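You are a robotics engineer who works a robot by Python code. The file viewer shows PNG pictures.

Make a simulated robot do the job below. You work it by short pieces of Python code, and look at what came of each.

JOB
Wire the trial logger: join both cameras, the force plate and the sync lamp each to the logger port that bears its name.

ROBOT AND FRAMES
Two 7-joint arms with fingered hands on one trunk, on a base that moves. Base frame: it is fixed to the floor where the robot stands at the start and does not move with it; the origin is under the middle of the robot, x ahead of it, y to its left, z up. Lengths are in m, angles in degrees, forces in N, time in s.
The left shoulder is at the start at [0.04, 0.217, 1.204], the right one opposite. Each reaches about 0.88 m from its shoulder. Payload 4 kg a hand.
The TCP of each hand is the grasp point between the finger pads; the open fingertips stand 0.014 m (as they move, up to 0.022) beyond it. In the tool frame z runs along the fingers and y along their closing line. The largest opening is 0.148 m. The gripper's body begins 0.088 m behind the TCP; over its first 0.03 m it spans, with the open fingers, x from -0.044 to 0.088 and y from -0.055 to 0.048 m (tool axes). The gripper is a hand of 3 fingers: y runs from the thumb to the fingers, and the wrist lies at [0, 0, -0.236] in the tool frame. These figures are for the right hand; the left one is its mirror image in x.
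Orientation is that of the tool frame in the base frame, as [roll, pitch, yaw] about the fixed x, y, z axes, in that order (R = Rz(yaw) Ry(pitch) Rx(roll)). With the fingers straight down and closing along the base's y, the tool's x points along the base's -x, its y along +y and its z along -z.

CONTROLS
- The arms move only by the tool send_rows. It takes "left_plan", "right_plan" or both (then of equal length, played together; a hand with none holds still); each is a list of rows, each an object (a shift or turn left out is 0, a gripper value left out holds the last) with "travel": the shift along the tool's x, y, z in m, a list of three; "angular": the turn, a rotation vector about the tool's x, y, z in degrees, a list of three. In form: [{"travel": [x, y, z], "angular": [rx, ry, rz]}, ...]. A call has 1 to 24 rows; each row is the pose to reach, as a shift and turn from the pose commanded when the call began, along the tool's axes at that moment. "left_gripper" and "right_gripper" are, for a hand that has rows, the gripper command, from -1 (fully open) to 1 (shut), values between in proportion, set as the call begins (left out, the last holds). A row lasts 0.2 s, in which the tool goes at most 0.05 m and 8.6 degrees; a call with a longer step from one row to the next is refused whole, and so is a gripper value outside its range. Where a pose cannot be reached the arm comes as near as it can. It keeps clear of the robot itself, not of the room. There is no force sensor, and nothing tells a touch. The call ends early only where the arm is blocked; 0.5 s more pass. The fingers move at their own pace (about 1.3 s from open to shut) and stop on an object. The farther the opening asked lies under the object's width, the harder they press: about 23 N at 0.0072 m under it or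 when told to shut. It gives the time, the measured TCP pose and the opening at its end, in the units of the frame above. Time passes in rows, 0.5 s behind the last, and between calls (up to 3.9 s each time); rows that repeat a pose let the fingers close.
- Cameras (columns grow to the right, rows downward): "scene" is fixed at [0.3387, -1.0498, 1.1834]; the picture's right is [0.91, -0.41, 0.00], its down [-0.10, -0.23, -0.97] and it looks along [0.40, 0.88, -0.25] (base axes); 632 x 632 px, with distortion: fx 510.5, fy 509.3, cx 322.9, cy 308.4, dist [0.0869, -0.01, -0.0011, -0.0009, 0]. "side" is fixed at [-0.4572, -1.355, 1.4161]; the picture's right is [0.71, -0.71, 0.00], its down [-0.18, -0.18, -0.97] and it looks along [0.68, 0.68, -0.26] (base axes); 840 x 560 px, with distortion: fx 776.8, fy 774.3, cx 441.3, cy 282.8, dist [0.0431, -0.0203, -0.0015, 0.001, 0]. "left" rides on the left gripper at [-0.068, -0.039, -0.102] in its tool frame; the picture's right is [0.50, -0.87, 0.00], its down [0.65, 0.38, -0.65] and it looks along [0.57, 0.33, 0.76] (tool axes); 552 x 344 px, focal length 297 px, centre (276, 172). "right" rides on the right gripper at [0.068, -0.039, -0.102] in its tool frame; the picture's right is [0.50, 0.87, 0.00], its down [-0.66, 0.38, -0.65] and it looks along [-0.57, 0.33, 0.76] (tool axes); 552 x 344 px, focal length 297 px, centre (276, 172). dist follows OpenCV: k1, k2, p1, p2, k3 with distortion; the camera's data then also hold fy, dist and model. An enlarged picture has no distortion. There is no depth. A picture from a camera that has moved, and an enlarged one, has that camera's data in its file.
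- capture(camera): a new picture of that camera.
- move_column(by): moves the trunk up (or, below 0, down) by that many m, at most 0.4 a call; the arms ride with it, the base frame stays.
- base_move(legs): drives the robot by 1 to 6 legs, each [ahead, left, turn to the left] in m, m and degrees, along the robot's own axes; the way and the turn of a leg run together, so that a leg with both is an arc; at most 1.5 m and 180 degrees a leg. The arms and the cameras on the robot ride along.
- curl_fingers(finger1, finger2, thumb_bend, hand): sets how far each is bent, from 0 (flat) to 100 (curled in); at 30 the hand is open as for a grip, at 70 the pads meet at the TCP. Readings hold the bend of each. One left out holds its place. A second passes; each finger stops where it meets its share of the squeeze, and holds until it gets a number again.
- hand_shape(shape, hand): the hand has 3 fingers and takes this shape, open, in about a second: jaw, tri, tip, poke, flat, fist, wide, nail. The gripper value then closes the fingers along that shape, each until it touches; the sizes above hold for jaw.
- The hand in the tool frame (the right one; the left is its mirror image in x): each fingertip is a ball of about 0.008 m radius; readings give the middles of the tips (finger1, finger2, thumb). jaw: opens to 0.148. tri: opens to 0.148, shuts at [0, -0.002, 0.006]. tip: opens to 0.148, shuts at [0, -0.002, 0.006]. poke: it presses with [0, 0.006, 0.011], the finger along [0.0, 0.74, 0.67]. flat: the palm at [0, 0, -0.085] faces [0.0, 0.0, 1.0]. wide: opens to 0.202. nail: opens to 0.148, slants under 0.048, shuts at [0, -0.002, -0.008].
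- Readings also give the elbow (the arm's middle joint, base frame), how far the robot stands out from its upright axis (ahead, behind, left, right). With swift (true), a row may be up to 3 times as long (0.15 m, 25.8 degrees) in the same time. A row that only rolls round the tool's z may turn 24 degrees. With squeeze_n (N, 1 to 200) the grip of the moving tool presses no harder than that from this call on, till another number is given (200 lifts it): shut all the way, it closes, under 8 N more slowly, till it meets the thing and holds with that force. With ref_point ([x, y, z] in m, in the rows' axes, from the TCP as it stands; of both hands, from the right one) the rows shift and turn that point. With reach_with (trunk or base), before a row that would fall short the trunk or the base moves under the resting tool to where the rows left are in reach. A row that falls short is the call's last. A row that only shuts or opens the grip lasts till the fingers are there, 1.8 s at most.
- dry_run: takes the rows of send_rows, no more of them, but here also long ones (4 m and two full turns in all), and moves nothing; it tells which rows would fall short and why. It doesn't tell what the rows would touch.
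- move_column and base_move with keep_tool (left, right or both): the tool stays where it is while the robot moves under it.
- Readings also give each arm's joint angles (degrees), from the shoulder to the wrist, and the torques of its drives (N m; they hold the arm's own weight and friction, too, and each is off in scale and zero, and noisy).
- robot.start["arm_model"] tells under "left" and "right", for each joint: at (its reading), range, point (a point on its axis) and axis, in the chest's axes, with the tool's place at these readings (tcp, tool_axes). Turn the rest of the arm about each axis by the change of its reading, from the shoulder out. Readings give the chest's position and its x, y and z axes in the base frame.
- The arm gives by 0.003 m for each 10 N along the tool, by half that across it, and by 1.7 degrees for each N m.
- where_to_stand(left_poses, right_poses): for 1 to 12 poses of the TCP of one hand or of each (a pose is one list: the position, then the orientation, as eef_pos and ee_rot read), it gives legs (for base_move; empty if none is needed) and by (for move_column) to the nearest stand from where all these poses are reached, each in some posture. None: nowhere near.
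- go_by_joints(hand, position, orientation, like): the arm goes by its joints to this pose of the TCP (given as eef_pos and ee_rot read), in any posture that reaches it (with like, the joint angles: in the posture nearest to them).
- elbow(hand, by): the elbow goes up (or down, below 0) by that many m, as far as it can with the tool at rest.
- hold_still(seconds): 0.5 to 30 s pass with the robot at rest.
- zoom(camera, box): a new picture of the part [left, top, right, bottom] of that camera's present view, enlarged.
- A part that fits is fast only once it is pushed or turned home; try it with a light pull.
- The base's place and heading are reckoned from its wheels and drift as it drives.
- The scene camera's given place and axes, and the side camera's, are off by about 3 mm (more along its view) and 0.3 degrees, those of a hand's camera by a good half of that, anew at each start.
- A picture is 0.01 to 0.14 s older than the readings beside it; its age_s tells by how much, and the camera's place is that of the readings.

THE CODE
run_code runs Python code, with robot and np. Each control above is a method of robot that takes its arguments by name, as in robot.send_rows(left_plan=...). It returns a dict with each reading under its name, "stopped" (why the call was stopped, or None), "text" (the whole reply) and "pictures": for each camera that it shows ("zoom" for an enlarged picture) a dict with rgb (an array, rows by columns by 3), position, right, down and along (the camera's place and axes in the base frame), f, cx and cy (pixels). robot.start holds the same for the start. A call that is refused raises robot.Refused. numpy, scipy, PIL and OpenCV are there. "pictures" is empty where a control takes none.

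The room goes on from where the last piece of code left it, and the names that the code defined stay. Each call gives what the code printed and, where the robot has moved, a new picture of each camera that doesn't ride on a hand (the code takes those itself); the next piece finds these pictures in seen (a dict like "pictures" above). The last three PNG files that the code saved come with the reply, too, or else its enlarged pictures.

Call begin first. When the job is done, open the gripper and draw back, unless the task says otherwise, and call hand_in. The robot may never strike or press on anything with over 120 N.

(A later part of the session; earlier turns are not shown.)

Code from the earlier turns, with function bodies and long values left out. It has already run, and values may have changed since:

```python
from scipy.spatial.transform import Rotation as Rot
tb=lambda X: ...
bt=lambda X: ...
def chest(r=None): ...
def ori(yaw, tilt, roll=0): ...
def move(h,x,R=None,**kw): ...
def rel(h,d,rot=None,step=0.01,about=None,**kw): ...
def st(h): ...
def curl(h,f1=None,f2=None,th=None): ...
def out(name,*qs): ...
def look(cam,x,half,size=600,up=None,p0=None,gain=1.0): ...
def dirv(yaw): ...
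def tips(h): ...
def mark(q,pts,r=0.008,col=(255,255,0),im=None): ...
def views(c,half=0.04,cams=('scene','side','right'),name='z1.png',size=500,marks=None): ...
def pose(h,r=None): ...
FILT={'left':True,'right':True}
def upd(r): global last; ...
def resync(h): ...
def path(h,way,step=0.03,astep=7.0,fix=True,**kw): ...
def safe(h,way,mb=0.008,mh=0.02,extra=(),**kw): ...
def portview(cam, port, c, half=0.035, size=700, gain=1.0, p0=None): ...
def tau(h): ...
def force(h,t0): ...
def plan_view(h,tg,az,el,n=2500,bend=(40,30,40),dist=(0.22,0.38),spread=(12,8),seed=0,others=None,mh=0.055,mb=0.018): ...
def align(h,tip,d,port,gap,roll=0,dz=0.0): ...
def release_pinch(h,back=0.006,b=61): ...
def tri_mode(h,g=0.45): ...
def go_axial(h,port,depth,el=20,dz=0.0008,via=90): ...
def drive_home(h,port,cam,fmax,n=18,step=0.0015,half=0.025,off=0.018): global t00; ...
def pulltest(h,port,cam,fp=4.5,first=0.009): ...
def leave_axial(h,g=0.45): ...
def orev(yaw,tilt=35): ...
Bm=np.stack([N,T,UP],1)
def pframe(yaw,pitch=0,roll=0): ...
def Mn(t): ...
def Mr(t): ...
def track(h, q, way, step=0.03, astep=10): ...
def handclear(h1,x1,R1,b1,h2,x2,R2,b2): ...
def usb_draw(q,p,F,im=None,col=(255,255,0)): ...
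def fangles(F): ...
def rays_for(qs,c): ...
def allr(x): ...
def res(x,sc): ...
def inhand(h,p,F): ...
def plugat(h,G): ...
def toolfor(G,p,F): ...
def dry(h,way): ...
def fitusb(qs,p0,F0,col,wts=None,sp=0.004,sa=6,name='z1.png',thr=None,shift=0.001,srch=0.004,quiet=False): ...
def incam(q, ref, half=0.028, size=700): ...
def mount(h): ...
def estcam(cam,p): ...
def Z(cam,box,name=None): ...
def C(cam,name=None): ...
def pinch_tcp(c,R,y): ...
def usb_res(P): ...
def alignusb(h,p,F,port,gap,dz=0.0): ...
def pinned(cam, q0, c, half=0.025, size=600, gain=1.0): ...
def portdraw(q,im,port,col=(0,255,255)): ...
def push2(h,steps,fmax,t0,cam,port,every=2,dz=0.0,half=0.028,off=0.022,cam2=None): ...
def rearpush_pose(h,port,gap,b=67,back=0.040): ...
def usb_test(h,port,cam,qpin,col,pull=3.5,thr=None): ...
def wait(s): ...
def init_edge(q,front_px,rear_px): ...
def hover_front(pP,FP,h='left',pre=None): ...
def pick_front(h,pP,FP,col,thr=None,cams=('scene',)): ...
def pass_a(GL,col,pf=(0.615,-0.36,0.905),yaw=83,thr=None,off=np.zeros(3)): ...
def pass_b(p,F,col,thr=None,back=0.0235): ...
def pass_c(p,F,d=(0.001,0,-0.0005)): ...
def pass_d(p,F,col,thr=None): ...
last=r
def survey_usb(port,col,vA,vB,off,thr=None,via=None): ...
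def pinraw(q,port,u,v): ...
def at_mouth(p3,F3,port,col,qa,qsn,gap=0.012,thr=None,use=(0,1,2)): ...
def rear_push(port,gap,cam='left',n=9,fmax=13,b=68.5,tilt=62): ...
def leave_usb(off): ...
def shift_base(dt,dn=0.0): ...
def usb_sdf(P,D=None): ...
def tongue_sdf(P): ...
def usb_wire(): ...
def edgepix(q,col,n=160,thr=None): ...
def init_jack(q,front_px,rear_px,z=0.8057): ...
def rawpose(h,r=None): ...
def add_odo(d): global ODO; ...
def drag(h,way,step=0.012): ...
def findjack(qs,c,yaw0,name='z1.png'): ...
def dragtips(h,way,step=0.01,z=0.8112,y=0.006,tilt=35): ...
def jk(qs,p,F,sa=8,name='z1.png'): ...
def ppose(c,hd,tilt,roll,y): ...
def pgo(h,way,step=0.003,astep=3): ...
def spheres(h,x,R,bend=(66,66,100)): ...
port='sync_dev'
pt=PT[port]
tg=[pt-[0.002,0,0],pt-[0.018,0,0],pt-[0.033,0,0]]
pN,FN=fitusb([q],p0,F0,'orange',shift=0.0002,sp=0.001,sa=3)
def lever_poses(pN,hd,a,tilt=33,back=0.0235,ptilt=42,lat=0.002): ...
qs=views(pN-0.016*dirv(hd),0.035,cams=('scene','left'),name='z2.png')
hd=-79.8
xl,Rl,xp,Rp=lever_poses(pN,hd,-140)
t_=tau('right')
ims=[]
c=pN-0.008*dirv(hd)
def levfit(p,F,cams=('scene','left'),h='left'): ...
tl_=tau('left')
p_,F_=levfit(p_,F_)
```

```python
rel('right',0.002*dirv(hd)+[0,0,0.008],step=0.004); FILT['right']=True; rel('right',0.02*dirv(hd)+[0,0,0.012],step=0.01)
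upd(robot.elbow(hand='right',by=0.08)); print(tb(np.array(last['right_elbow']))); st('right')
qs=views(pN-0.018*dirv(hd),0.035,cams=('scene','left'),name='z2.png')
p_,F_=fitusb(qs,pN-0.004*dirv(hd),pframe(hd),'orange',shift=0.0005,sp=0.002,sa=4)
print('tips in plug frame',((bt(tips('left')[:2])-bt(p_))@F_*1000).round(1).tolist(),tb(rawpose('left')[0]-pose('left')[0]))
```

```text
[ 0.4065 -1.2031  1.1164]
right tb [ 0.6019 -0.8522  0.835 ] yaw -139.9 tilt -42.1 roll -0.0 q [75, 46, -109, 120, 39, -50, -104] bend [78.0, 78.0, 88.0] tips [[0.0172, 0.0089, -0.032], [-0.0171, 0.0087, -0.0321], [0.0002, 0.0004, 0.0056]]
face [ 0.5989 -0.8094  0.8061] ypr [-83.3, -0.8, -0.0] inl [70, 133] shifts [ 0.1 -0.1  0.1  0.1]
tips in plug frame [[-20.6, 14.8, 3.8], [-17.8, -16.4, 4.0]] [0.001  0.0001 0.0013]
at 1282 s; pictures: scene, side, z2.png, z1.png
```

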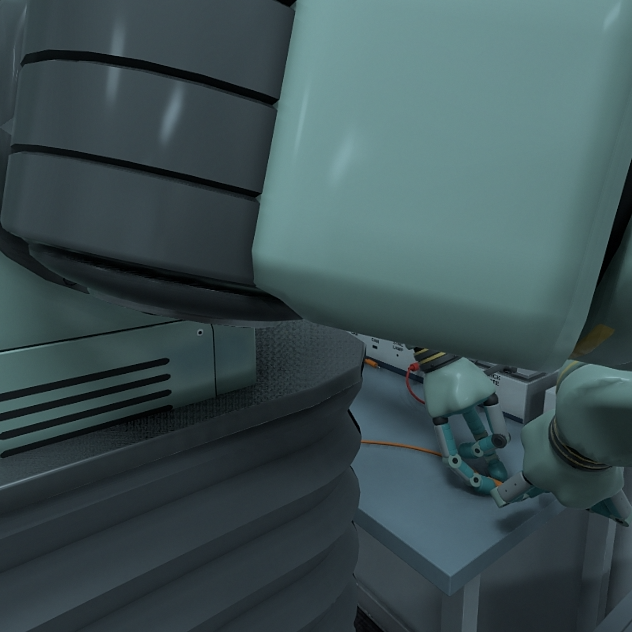

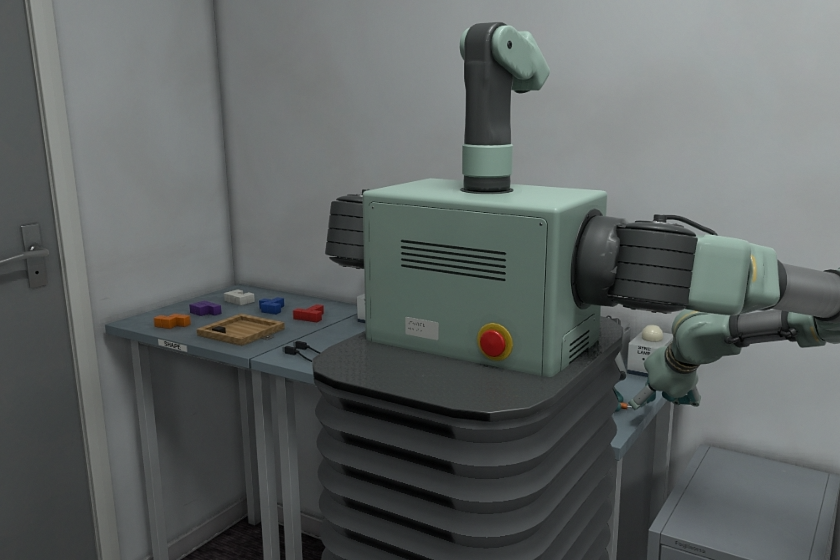

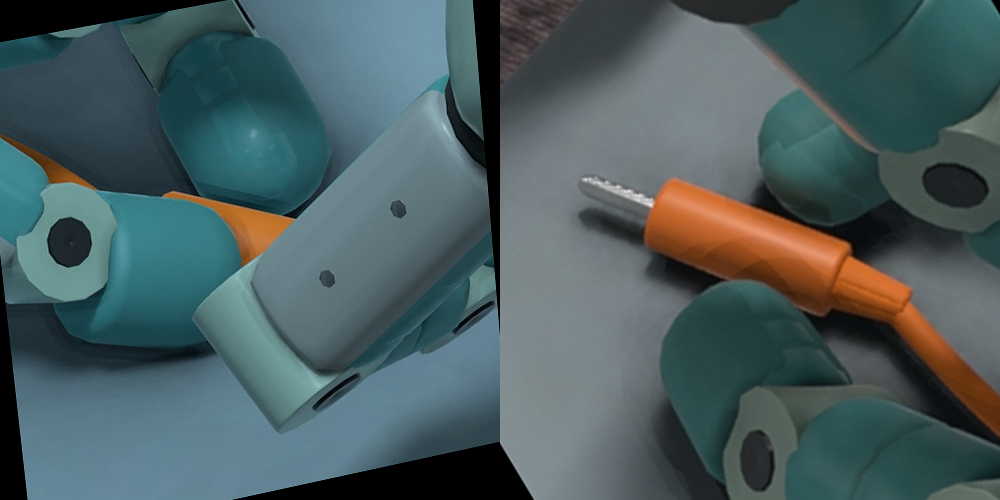

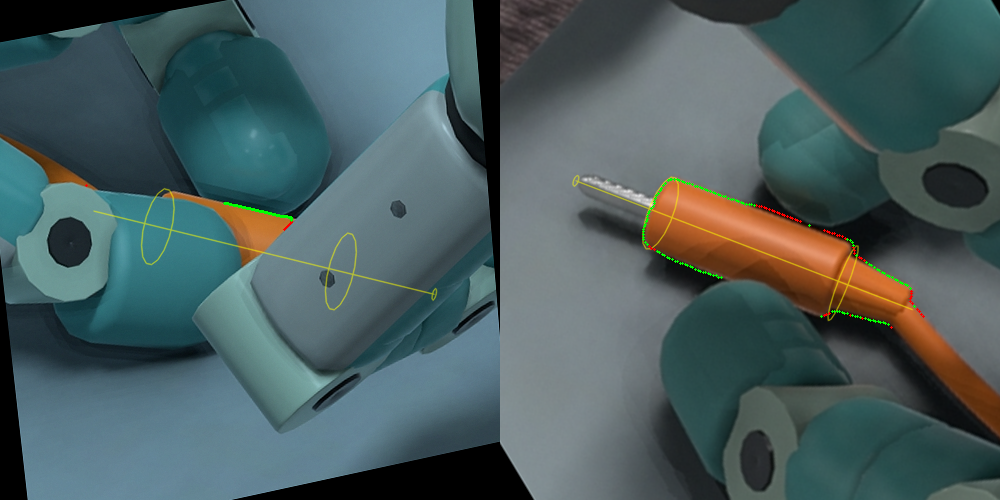

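```python
pN=p_.copy(); pN[2]=0.806; hd=fangles(F_)[0]
rel('left',-0.0035*dirv(hd)+0.0005*dirv(hd+90)+[0,0,0.001],step=0.002)
for i in range(8):
    rel('left',[0,0,-0.0006]); F=force('left',tl_); dz=tb(rawpose('left')[0]-pose('left')[0]); print(tips('left')[:2,2].mean().round(4),F,last['left_fingertips'][:2],dz,tb(chest()[0])[2].round(3))
    if F[2]>3.8 or tips('left')[:2,2].mean()<0.808: break
```

```text
0.8107 [-0.1  0.3 -0.2] [[-0.0155, 0.0087, 0.0057], [0.0158, 0.0081, 0.0058]] [-0.0001 -0.0005  0.0003] 1.195
0.8101 [-0.6  0.9  0.5] [[-0.0155, 0.0087, 0.0057], [0.0158, 0.0081, 0.0058]] [0.0001 0.0002 0.0012] 1.195
0.8095 [-0.9  1.6  1.8] [[-0.0155, 0.0087, 0.0057], [0.0158, 0.0081, 0.0058]] [ 0.0006  0.0007 -0.0002] 1.194
0.8088 [-1.6  1.2  1.6] [[-0.0143, 0.0093, 0.0061], [0.0148, 0.0083, 0.0051]] [0.0004 0.0006 0.0002] 1.195
0.8086 [-1.9  0.5  3.6] [[-0.0147, 0.0077, 0.0065], [0.0142, 0.0072, 0.0055]] [0.0016 0.0004 0.0018] 1.195
0.8065 [-0.4 -0.8  4.5] [[-0.0144, 0.0086, 0.0064], [0.015, 0.0107, 0.0064]] [0.0021 0.0022 0.002 ] 1.195
at 1289 s; pictures: scene, side
```

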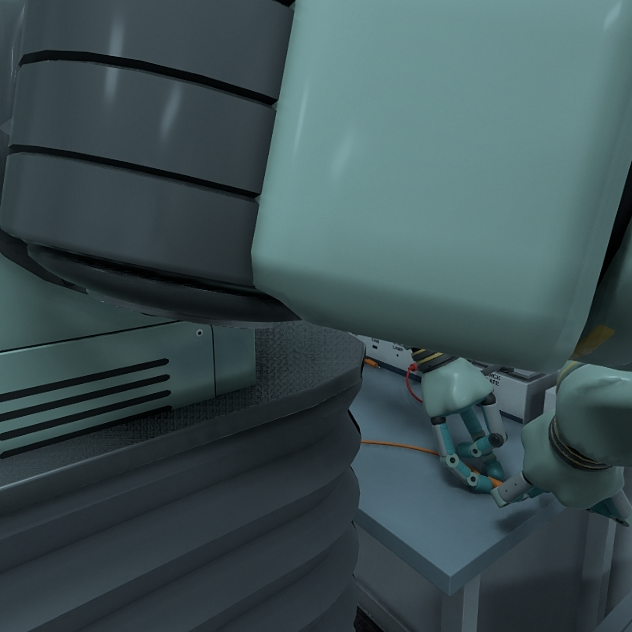

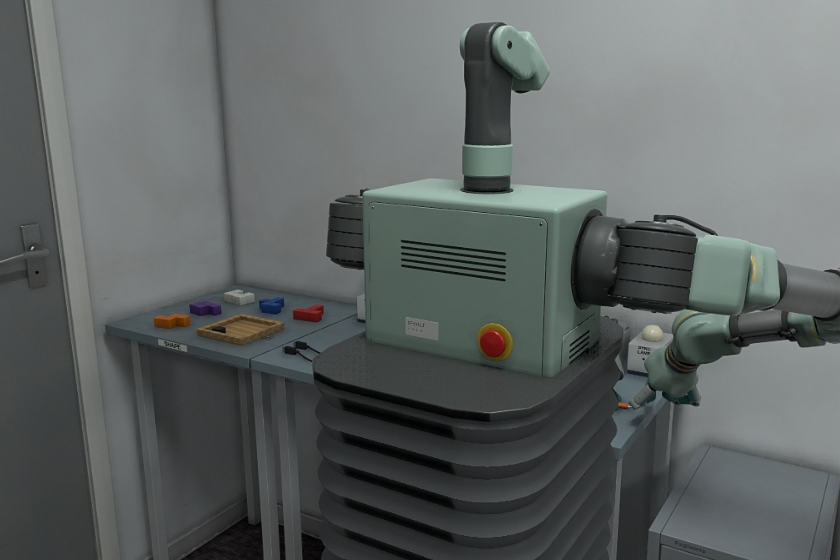

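```python
rel('left',[0,0,0.0014]); print(tips('left')[:2],force('left',tl_),last['left_fingertips'][:2],tb(rawpose('left')[0]-pose('left')[0]))
xp=pinch_tcp(pN*[1,1,0]+0.0122*dirv(hd)+0.0015*dirv(hd-90)+[0,0,0.8125],Rp,0.0)
path('right',[(xp+[0,0,0.012],Rp)],step=0.01); move('right',xp+[0,0,0.005],Rp,step=0.004)
FILT['right']=False; t_=tau('right'); ims=[]; c=pN-0.008*dirv(hd)
for dz in (0.003,0.002,0.0012,0.0009):
    rel('right',[0,0,-dz],step=0.0015); print(tips('right')[2],force('right',t_),tb(rawpose('right')[0]-pose('right')[0]))
    ims.append(look('left',c,0.032,380,gain=1.3)['rgb'])
out('z3.png',*ims)
p_,F_=levfit(pN,pframe(hd,-12))
```

```text
[[ 0.6113 -0.784   0.8085]
 [ 0.5814 -0.7905  0.8092]] [-0.4 -1.  -1.6] [[-0.0155, 0.0087, 0.0063], [0.0151, 0.0077, 0.0061]] [0.0004 0.0017 0.003 ]
[ 0.5987 -0.8224  0.8145] [-0.5 -1.1  0.6] [ 0.0005 -0.0002 -0.0004]
[ 0.5987 -0.8224  0.8125] [-1.2 -1.5  2.3] [0.0004 0.     0.0001]
[ 0.5997 -0.822   0.8106] [ 1.7  1.2 -0.5] [-0.0004  0.0005 -0.0002]
[ 0.5988 -0.8217  0.8102] [-0.3 -0.9  2.1] [-0.0007  0.0005  0.0002]
face [ 0.5987 -0.8104  0.8063] ypr [-85.1, -16.5, -0.4] inl [56, 149] shifts [ 0.5 -0.1  0.5  0.1]
tips in plug frame [[-24.8, 14.8, -5.0], [-21.2, -15.6, -3.3]] z [0.8085 0.8092]
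at 1296 s; pictures: scene, side, z3.png, z2.png, z1.png
```

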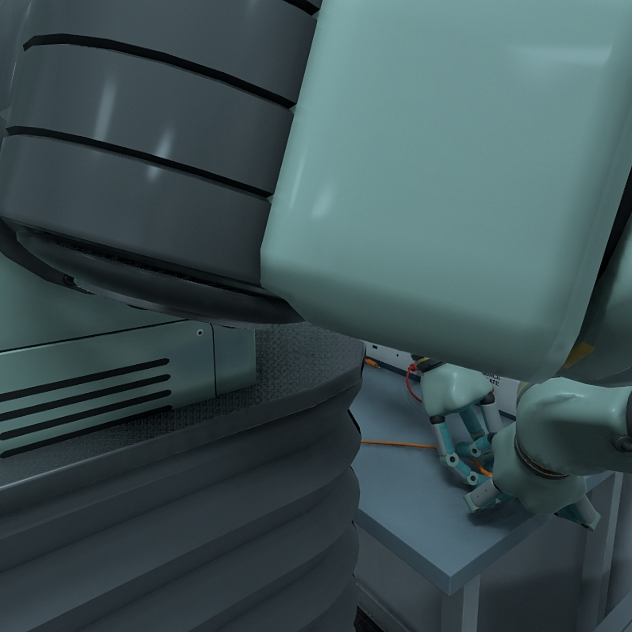

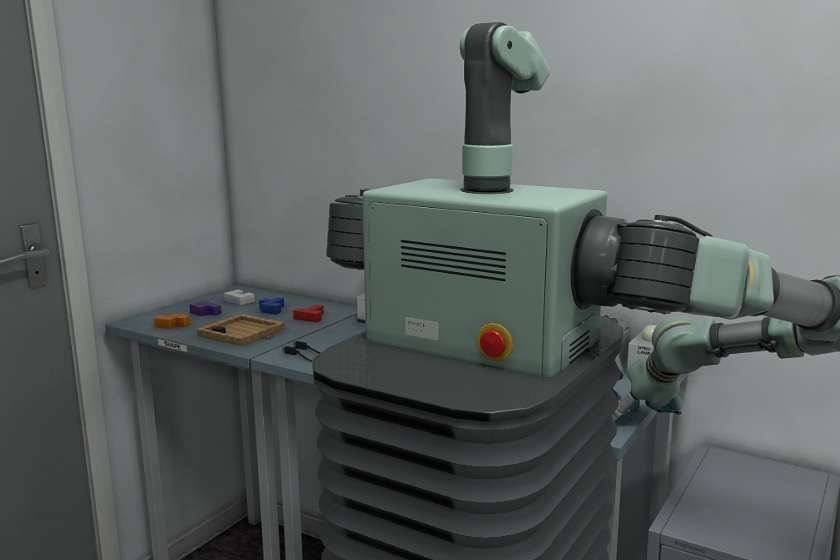

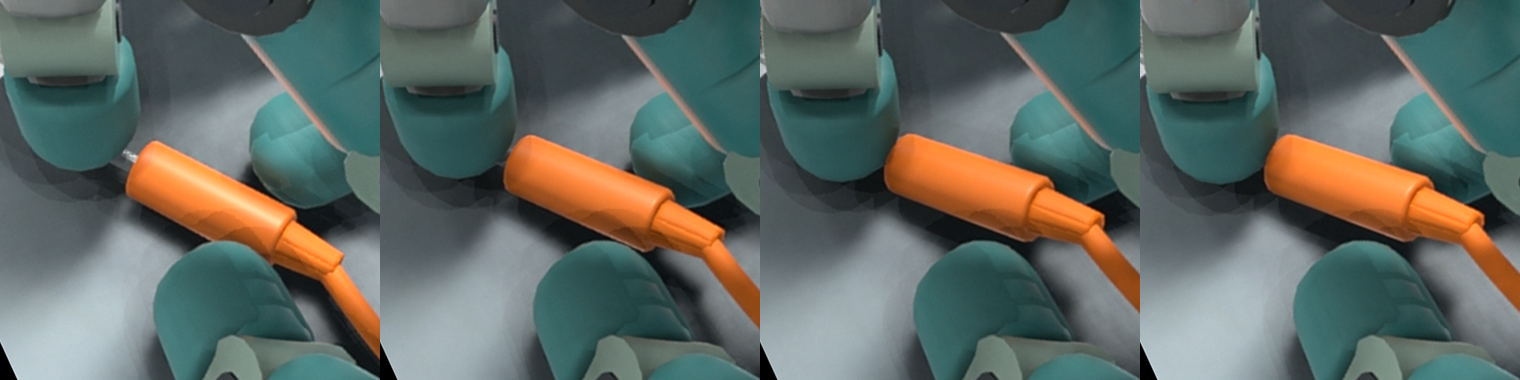

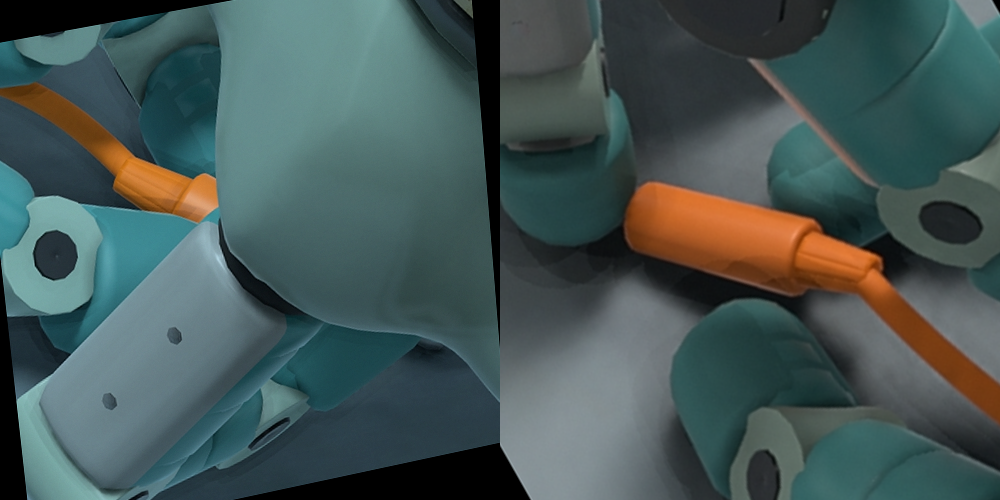

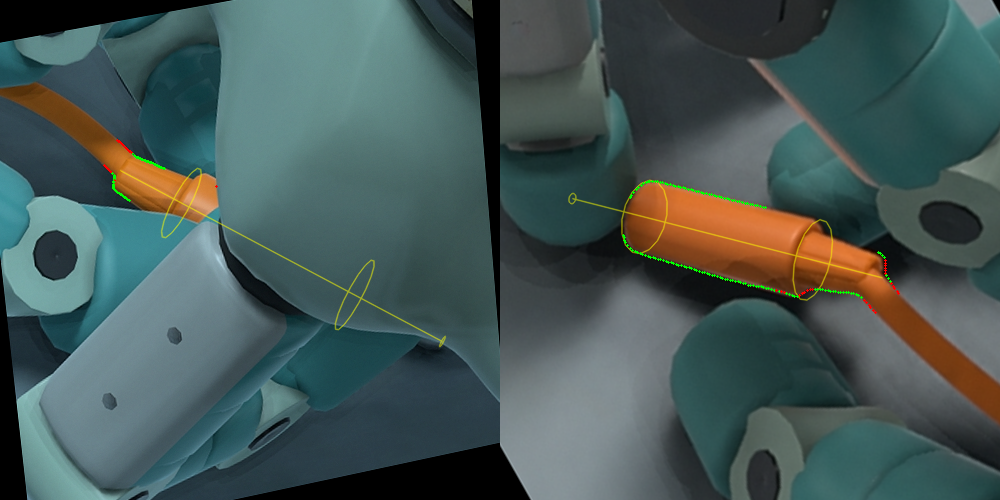

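```python
wait(0.5); print(tb(rawpose('left')[0]-pose('left')[0]),np.degrees(Rot.from_matrix(pose('left')[1].T@rawpose('left')[1]).as_rotvec())); resync('left'); st('left')
p_,F_=levfit(p_+[0,-0.001,0],pframe(-84,-19))
p_,F_=levfit(p_,F_)
```

```text
[0.0009 0.0025 0.0021] [-0.0371 -0.5855 -0.2947]
left tb [ 0.5976 -0.7883  0.8206] yaw 101.2 tilt -33.0 roll -0.5 q [80, 22, -109, 95, 89, -42, -171] bend [65.0, 65.0, 99.0] tips [[-0.0155, 0.0087, 0.0063], [0.0151, 0.0077, 0.0061], [0.0002, 0.0285, -0.0385]]
face [ 0.5989 -0.8096  0.8065] ypr [-84.5, -16.4, -0.2] inl [52, 165] shifts [ 0.1 -0.2 -0.  -0.1]
tips in plug frame [[-26.9, 15.9, -3.5], [-23.3, -14.5, -2.0]] z [0.8107 0.8112]
face [ 0.5991 -0.8093  0.8066] ypr [-84.5, -16.2, -0.0] inl [48, 161] shifts [ 0.1 -0.2  0.1  0. ]
tips in plug frame [[-26.6, 15.7, -3.5], [-23.0, -14.7, -1.9]] z [0.8107 0.8112]
at 1296 s; pictures: scene, side, z2.png, z1.png
```

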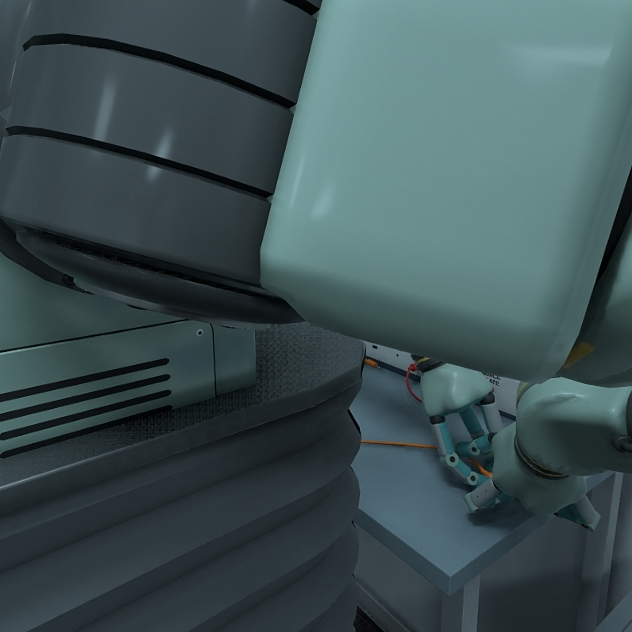

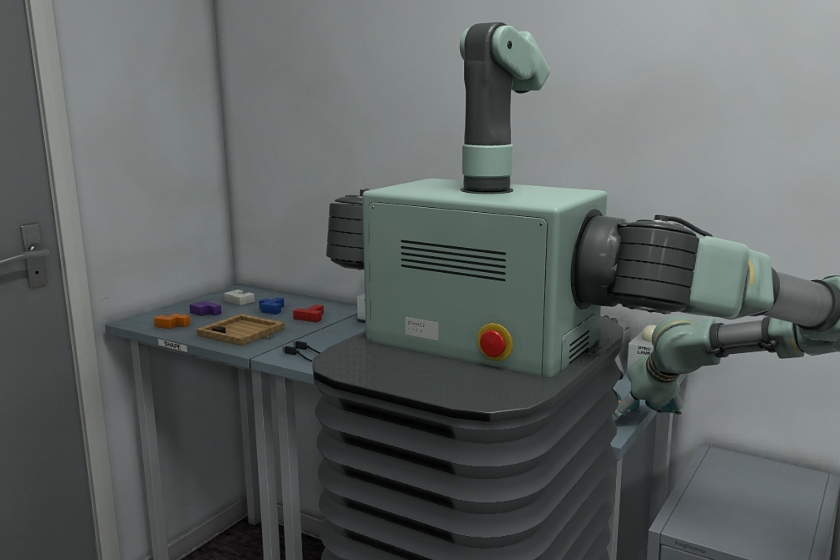

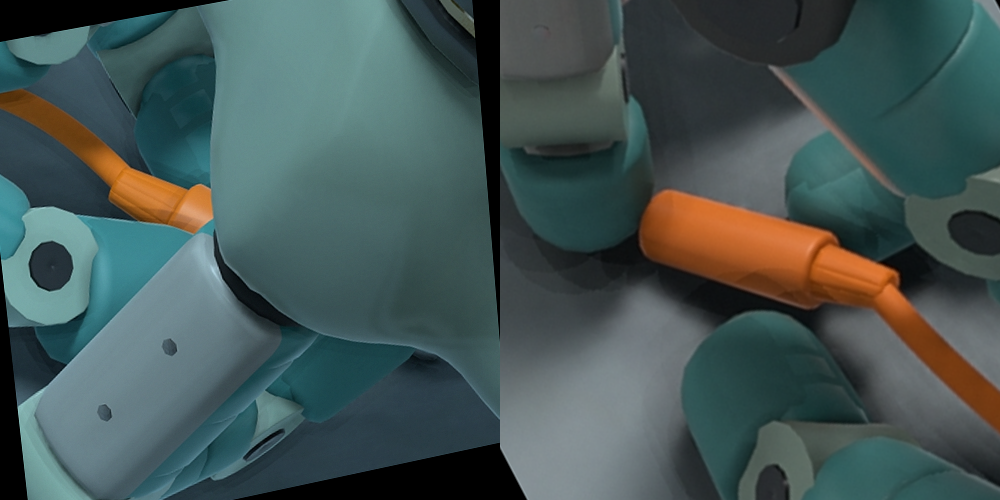

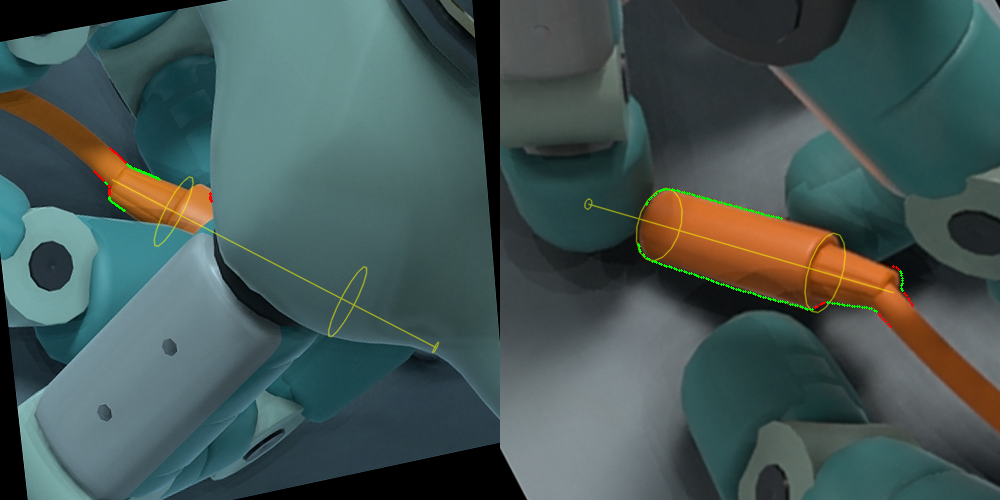

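```python
rel('left',0.004*dirv(-84)+0.0005*dirv(-174)+[0,0,-0.0003],step=0.002); print(tb(rawpose('left')[0]-pose('left')[0]),force('left',tl_))
curl('left',66.3,66.3)
p_,F_=levfit(p_+0.001*dirv(-84),F_)
```

```text
[-0.0006 -0.0004  0.    ] [-1.7  1.1  0.4]
face [ 0.5991 -0.8093  0.8061] ypr [-86.6, -17.8, -0.6] inl [65, 156] shifts [ 0.3 -0.2  0.3 -0.1]
tips in plug frame [[-22.9, 12.5, -1.2], [-18.7, -14.9, -1.3]] z [0.812  0.8106]
at 1298 s; pictures: scene, side, z2.png, z1.png
```

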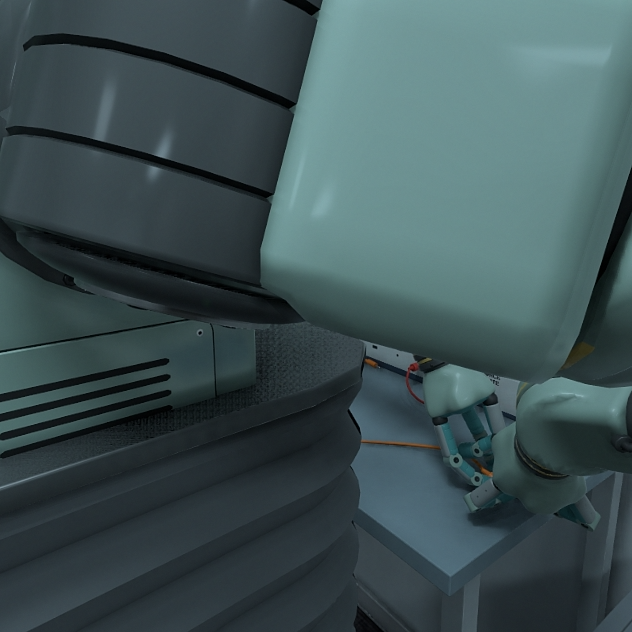

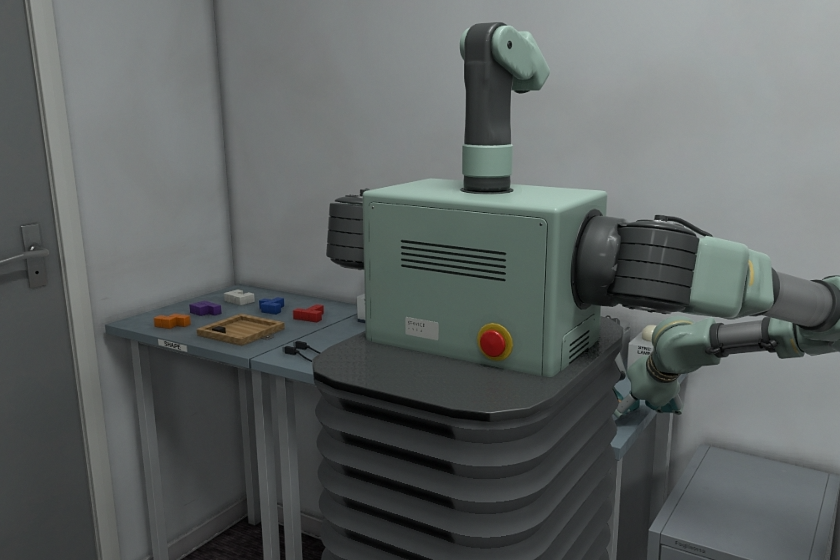

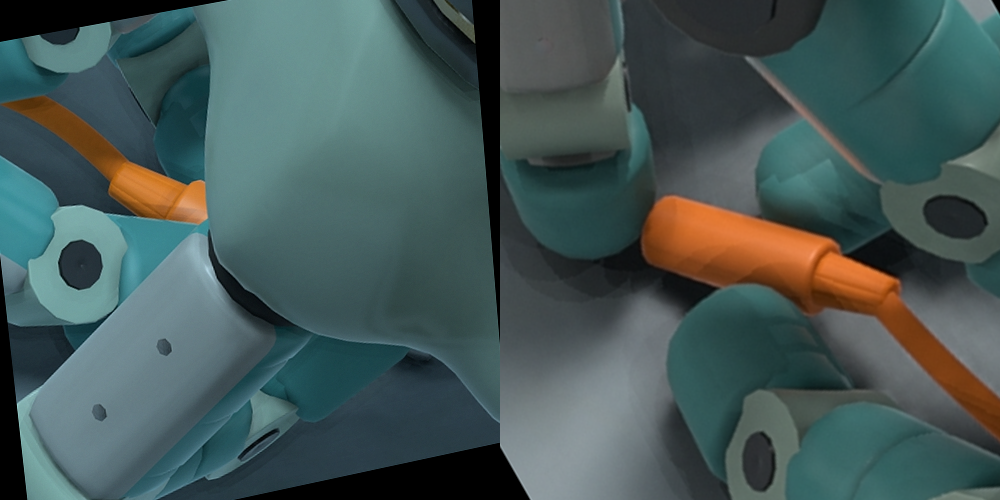

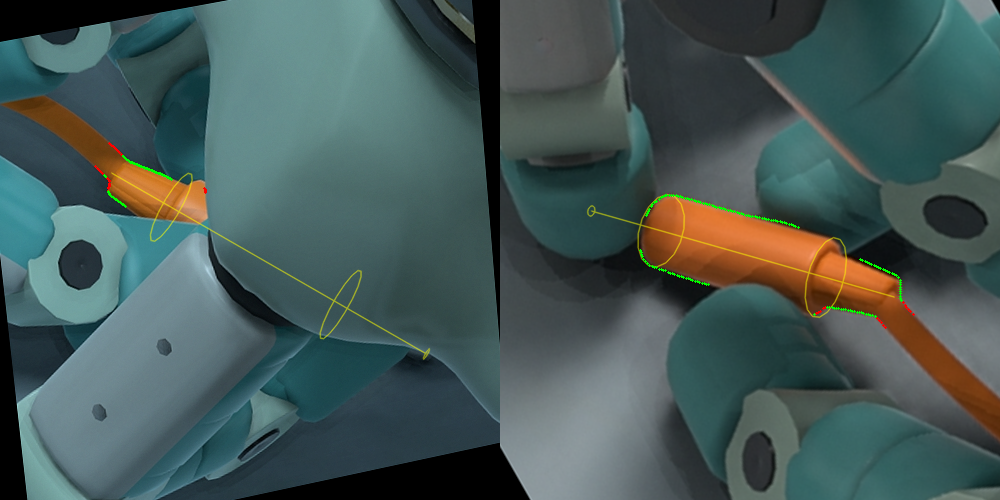

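```python
curl('left',70,68.6); wait(0.6); print(last['left_bend'],last['left_fingertips'][:2],force('left',tl_))
rel('right',0.002*dirv(hd)+[0,0,0.006],step=0.004); FILT['right']=True; rel('right',0.025*dirv(hd)+[0,0,0.02],step=0.015)
rel('left',[0,0,0.010],step=0.003); FILT['left']=True; print(last['left_bend'],last['left_fingertips'][:2])
im1=look('left',p_+[0,0,0.01]-0.014*dirv(hd),0.03,450,gain=1.3)
X,R=pose('right'); safe('right',[(tb(X)+[0,-0.05,0.05],R),([0.62,-1.0,1.0],ori(200,-10))],mh=0.01); print('elbow',tb(np.array(last['right_elbow'])))
if tb(np.array(last['right_elbow']))[2]<1.2: upd(robot.elbow(hand='right',by=float(1.24-tb(np.array(last['right_elbow']))[2])))
upd(robot.hand_shape(shape='jaw',hand='right')); wait(2.0)
im2=look('left',p_+[0,0,0.01]-0.014*dirv(hd),0.03,450,gain=1.3); out('z3.png',im1,im2); print(last['left_bend'],last['left_fingertips'][:2])
p_,F_=levfit(p_+[0,0,0.010]+0.002*dirv(hd),pframe(-82,-16)); p_,F_=levfit(p_,F_)
```

```text
[67.0, 67.0, 100.0] [[-0.0099, 0.0045, 0.0082], [0.013, 0.0063, 0.0072]] [-0.9  2.   2.2]
[67.0, 67.0, 100.0] [[-0.0099, 0.0045, 0.0082], [0.013, 0.0063, 0.0072]]
elbow [ 0.392  -1.2055  1.312 ]
[67.0, 67.0, 100.0] [[-0.0099, 0.0045, 0.0082], [0.013, 0.0063, 0.0072]]
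face [ 0.5981 -0.8105  0.8144] ypr [-86.1, -15.9, -1.1] inl [139, 126] shifts [ 0.1 -0.2  0.  -0. ]
tips in plug frame [[-19.6, 10.2, 0.5], [-18.6, -12.7, 0.5]] z [0.8203 0.82  ]
face [ 0.5981 -0.8105  0.8144] ypr [-86.2, -15.8, -0.0] inl [134, 137] shifts [ 0.  -0.2  0.  -0. ]
tips in plug frame [[-19.7, 10.2, 0.6], [-18.6, -12.8, 0.6]] z [0.8203 0.82  ]
at 1310 s; pictures: scene, side, z3.png, z2.png, z1.png
```

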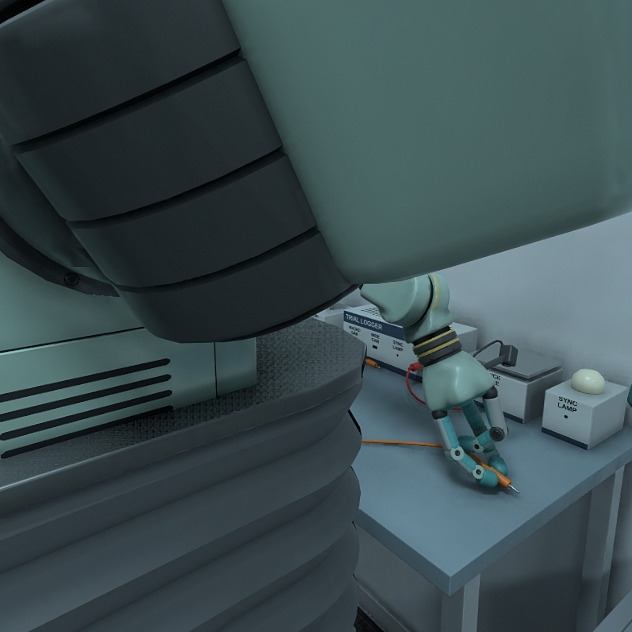

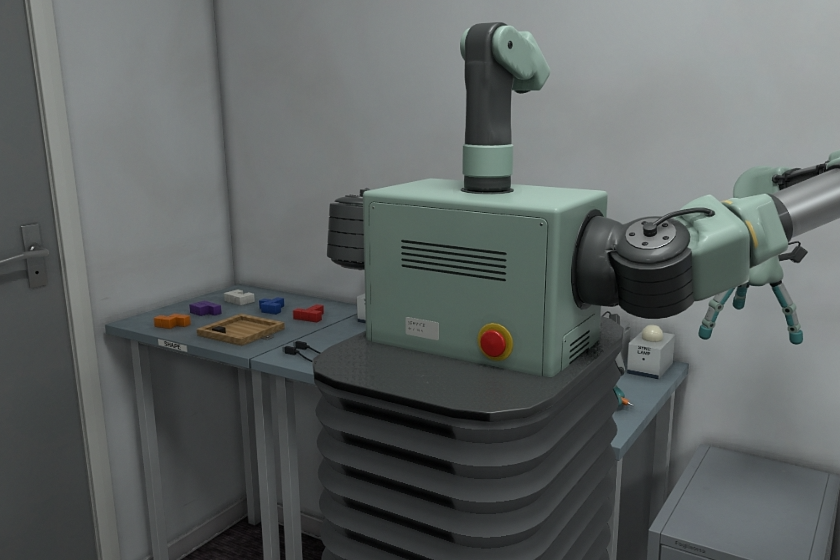

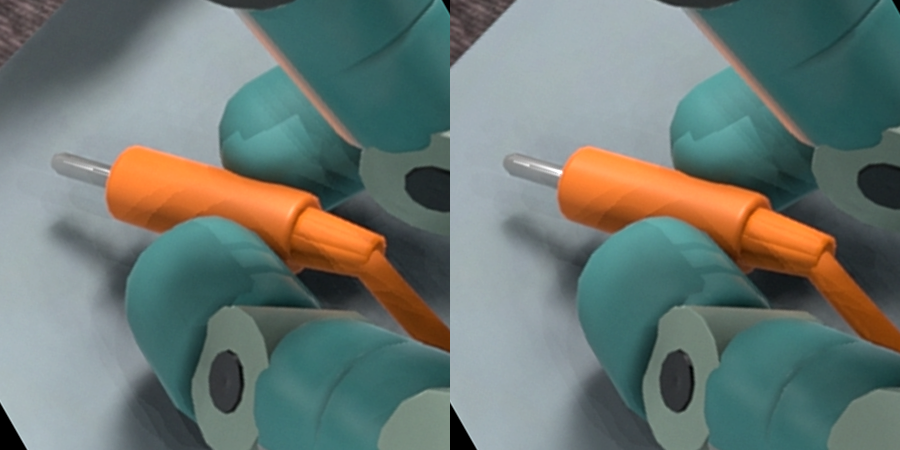

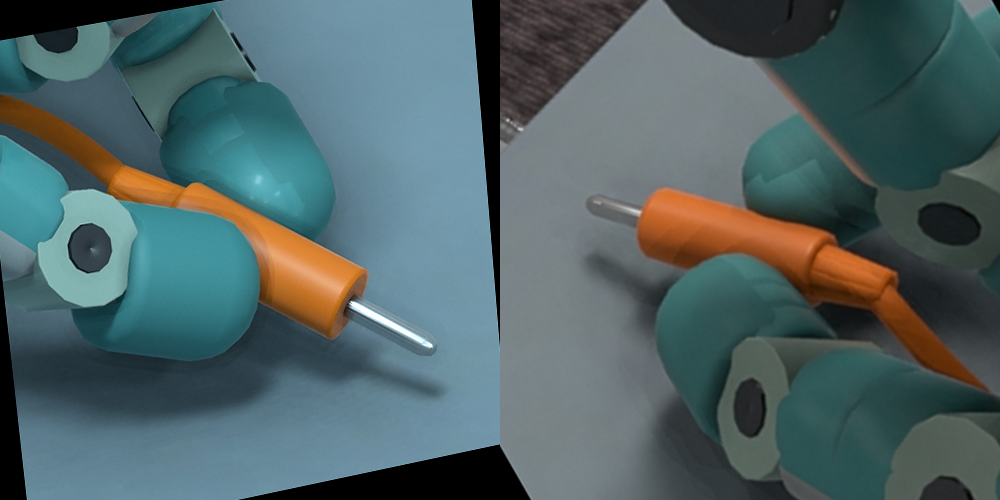

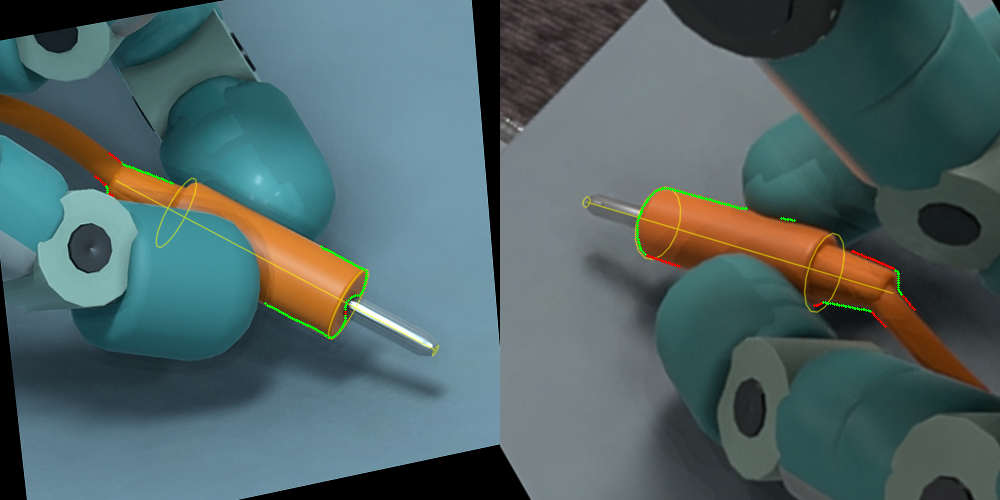

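```python
GL=inhand('left',p_,F_)
def held(h): 
    t=np.array(last[h+'_fingertips'][:2]); return abs(t[0,0]-t[1,0])>0.017
W=[toolfor(GL,[0.61,-0.812,0.84],pframe(-78,-12)),toolfor(GL,[0.64,-0.812,0.852],pframe(-55,-7)),toolfor(GL,[0.685,-0.80,0.852],pframe(-25,-2)),toolfor(GL,[0.725,-0.785,0.846],pframe(0,0)),toolfor(GL,pt-[0.03,0,0],Bm)]
for w in W:
    safe('left',[w],step=0.008,astep=3); print(last['left_fingertips'][:2],np.round(last['left_joint angles']))
    if not held('left'): print('LOST'); break
if held('left'):
    curl('right',40,30,40)
    vA=plan_view('right',tg,72,-22,bend=(40,30,40)); vB=plan_view('right',tg,55,-55,bend=(40,30,40))
    safe('right',[vB[:2]]); qb=portview('right',port,pt-[0.022,0,0],0.035,500)
    safe('right',[(vA[0]+[0,-0.03,0.05],vA[1]),vA[:2]]); qa=portview('right',port,pt-[0.022,0,0],0.035,500)
    ql_=portview('left',port,pt-[0.022,0,0],0.035,500)
    p3,F3=fitusb([qa,qb,ql_],*plugat('left',GL),'orange',shift=0.0004); print((p3-pt)*1000,last['left_fingertips'][:2])
```

```text
[[-0.0099, 0.0045, 0.0082], [0.013, 0.0063, 0.0072]] [  83.   23. -108.  100.   80.  -41. -154.]
[[-0.0099, 0.0045, 0.0082], [0.013, 0.0063, 0.0072]] [  75.   23.  -99.  107.   55.  -58. -111.]
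[[-0.0099, 0.0045, 0.0082], [0.013, 0.0063, 0.0072]] [ 66.  15. -92. 104.  46. -88. -74.]
[[-0.0087, 0.0053, 0.0078], [0.013, 0.0063, 0.0072]] [  62.    4.  -86.   88.   48. -109.  -54.]
[[-0.0087, 0.0053, 0.0078], [0.013, 0.0063, 0.0072]] [  63.    3.  -87.   82.   46. -101.  -59.]
view [72.012, -22.552, 0.29, 19.335, 0.043, 0.068, 0.019, 0.006] [ 0.725  -0.9421  0.8813] 125 [  98.   31. -127.   71.  137.  -54.  -86.]
view [53.477, -55.507, 0.349, 5.103, 0.108, 0.063, 0.014, 0.009] [ 0.7213 -0.901   1.0331] 89 [ 120.   14. -142.   69.  157.  -73.  -38.]
right port not found
right port not found
left port seen 4.6 4.4 shift mm [ 0.7104 -1.3595  1.5559]
face [ 0.7513 -0.7877  0.8397] ypr [0.6, 0.6, 0.0] inl [57, 246, 188] shifts [-0.2 -0.3  1.1 -1.4  1.   1.4]
[-29.2301  -2.73    -0.5009] [[-0.0087, 0.0053, 0.0078], [0.013, 0.0063, 0.0072]]
at 1330 s; pictures: scene, side, z1.png
```

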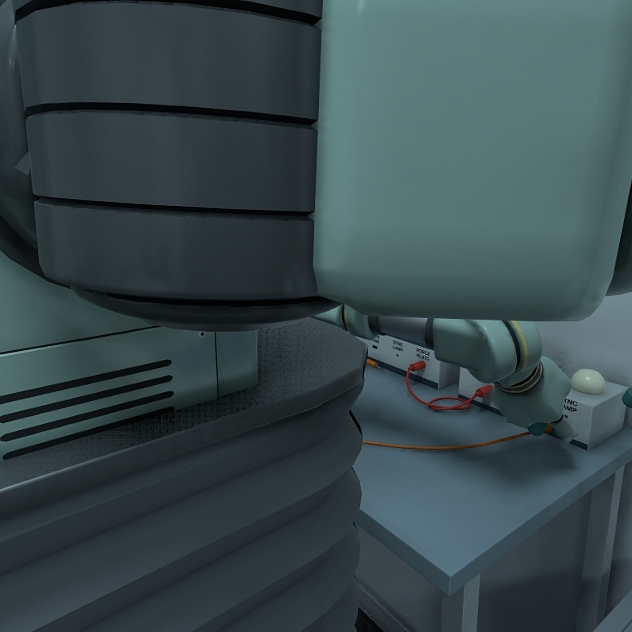

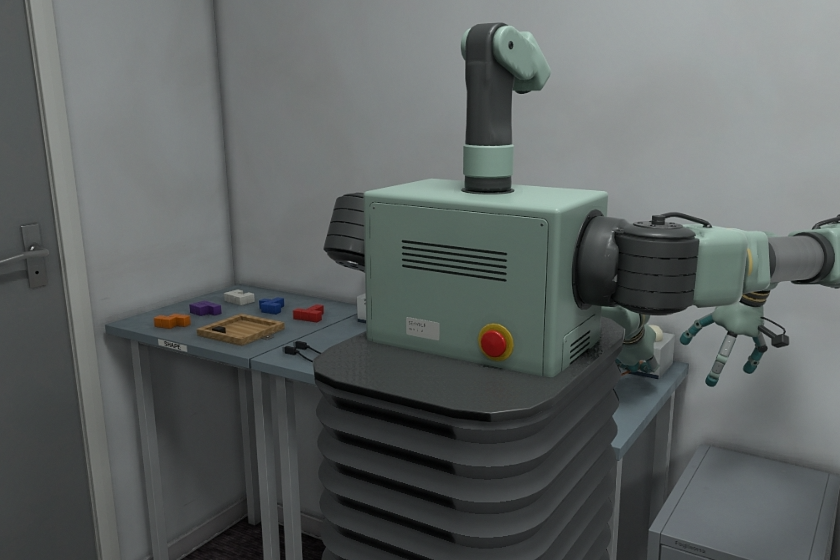

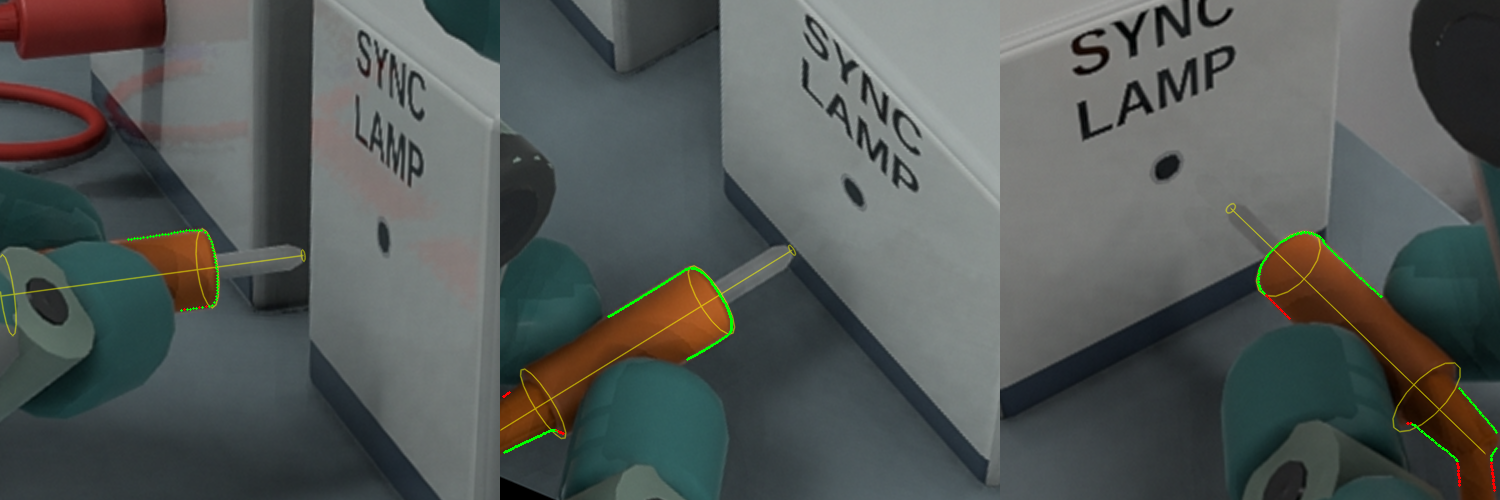

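```python
qa=pinraw(qa,port,384,237.5); qb=pinraw(qb,port,353.5,191.5)
p3,F3=fitusb([qa,qb,ql_],p3,F3,'orange',shift=0.0003); print((p3-pt)*1000)
ya,pa,_=fangles(F3); F3=pframe(ya,pa)
alignusb('left',p3,F3,port,0.0165,dz=0.0002); c=pt-[0.012,0,0]
qq=[pinned('right',qa,c,0.022,600,gain=1.3),portview('left',port,c,0.022,600,gain=1.3)]
p4,F4=fitusb(qq,pt-[0.0165,0,0],Bm,'orange',shift=0.0002,srch=0.003); print((p4-pt)*1000,'tip',(p4+0.014*tb(F4[:,0])-pt)*1000,last['left_fingertips'][:2])
out('z2.png',*[mark(q,[pt-[d,0,0] for d in (0,0.002,0.004,0.008,0.012)],0.0001) for q in qq])
```

```text
pin shift [ 1.8307 -0.4026  0.6975]
pin shift [ 3.5122 -0.377   1.4075]
face [ 0.7534 -0.788   0.84  ] ypr [0.6, 0.7, 0.0] inl [57, 246, 204] shifts [-0.   0.  -0.1 -0.1  0.  -0. ]
[-27.1537  -2.9977  -0.2264]
left port seen 4.7 4.5 shift mm [ 0.7429 -0.5006  1.006 ]
face [ 0.7641 -0.7839  0.8401] ypr [-0.1, 1.3, 0.0] inl [260, 148] shifts [ 0.  -0.  -0.   0.1]
[-16.4965   1.0898  -0.1191] tip [-2.5002  1.0772  0.2013] [[-0.0087, 0.0053, 0.0078], [0.013, 0.0063, 0.0072]]
at 1331 s; pictures: scene, side, z1.png, z2.png
```

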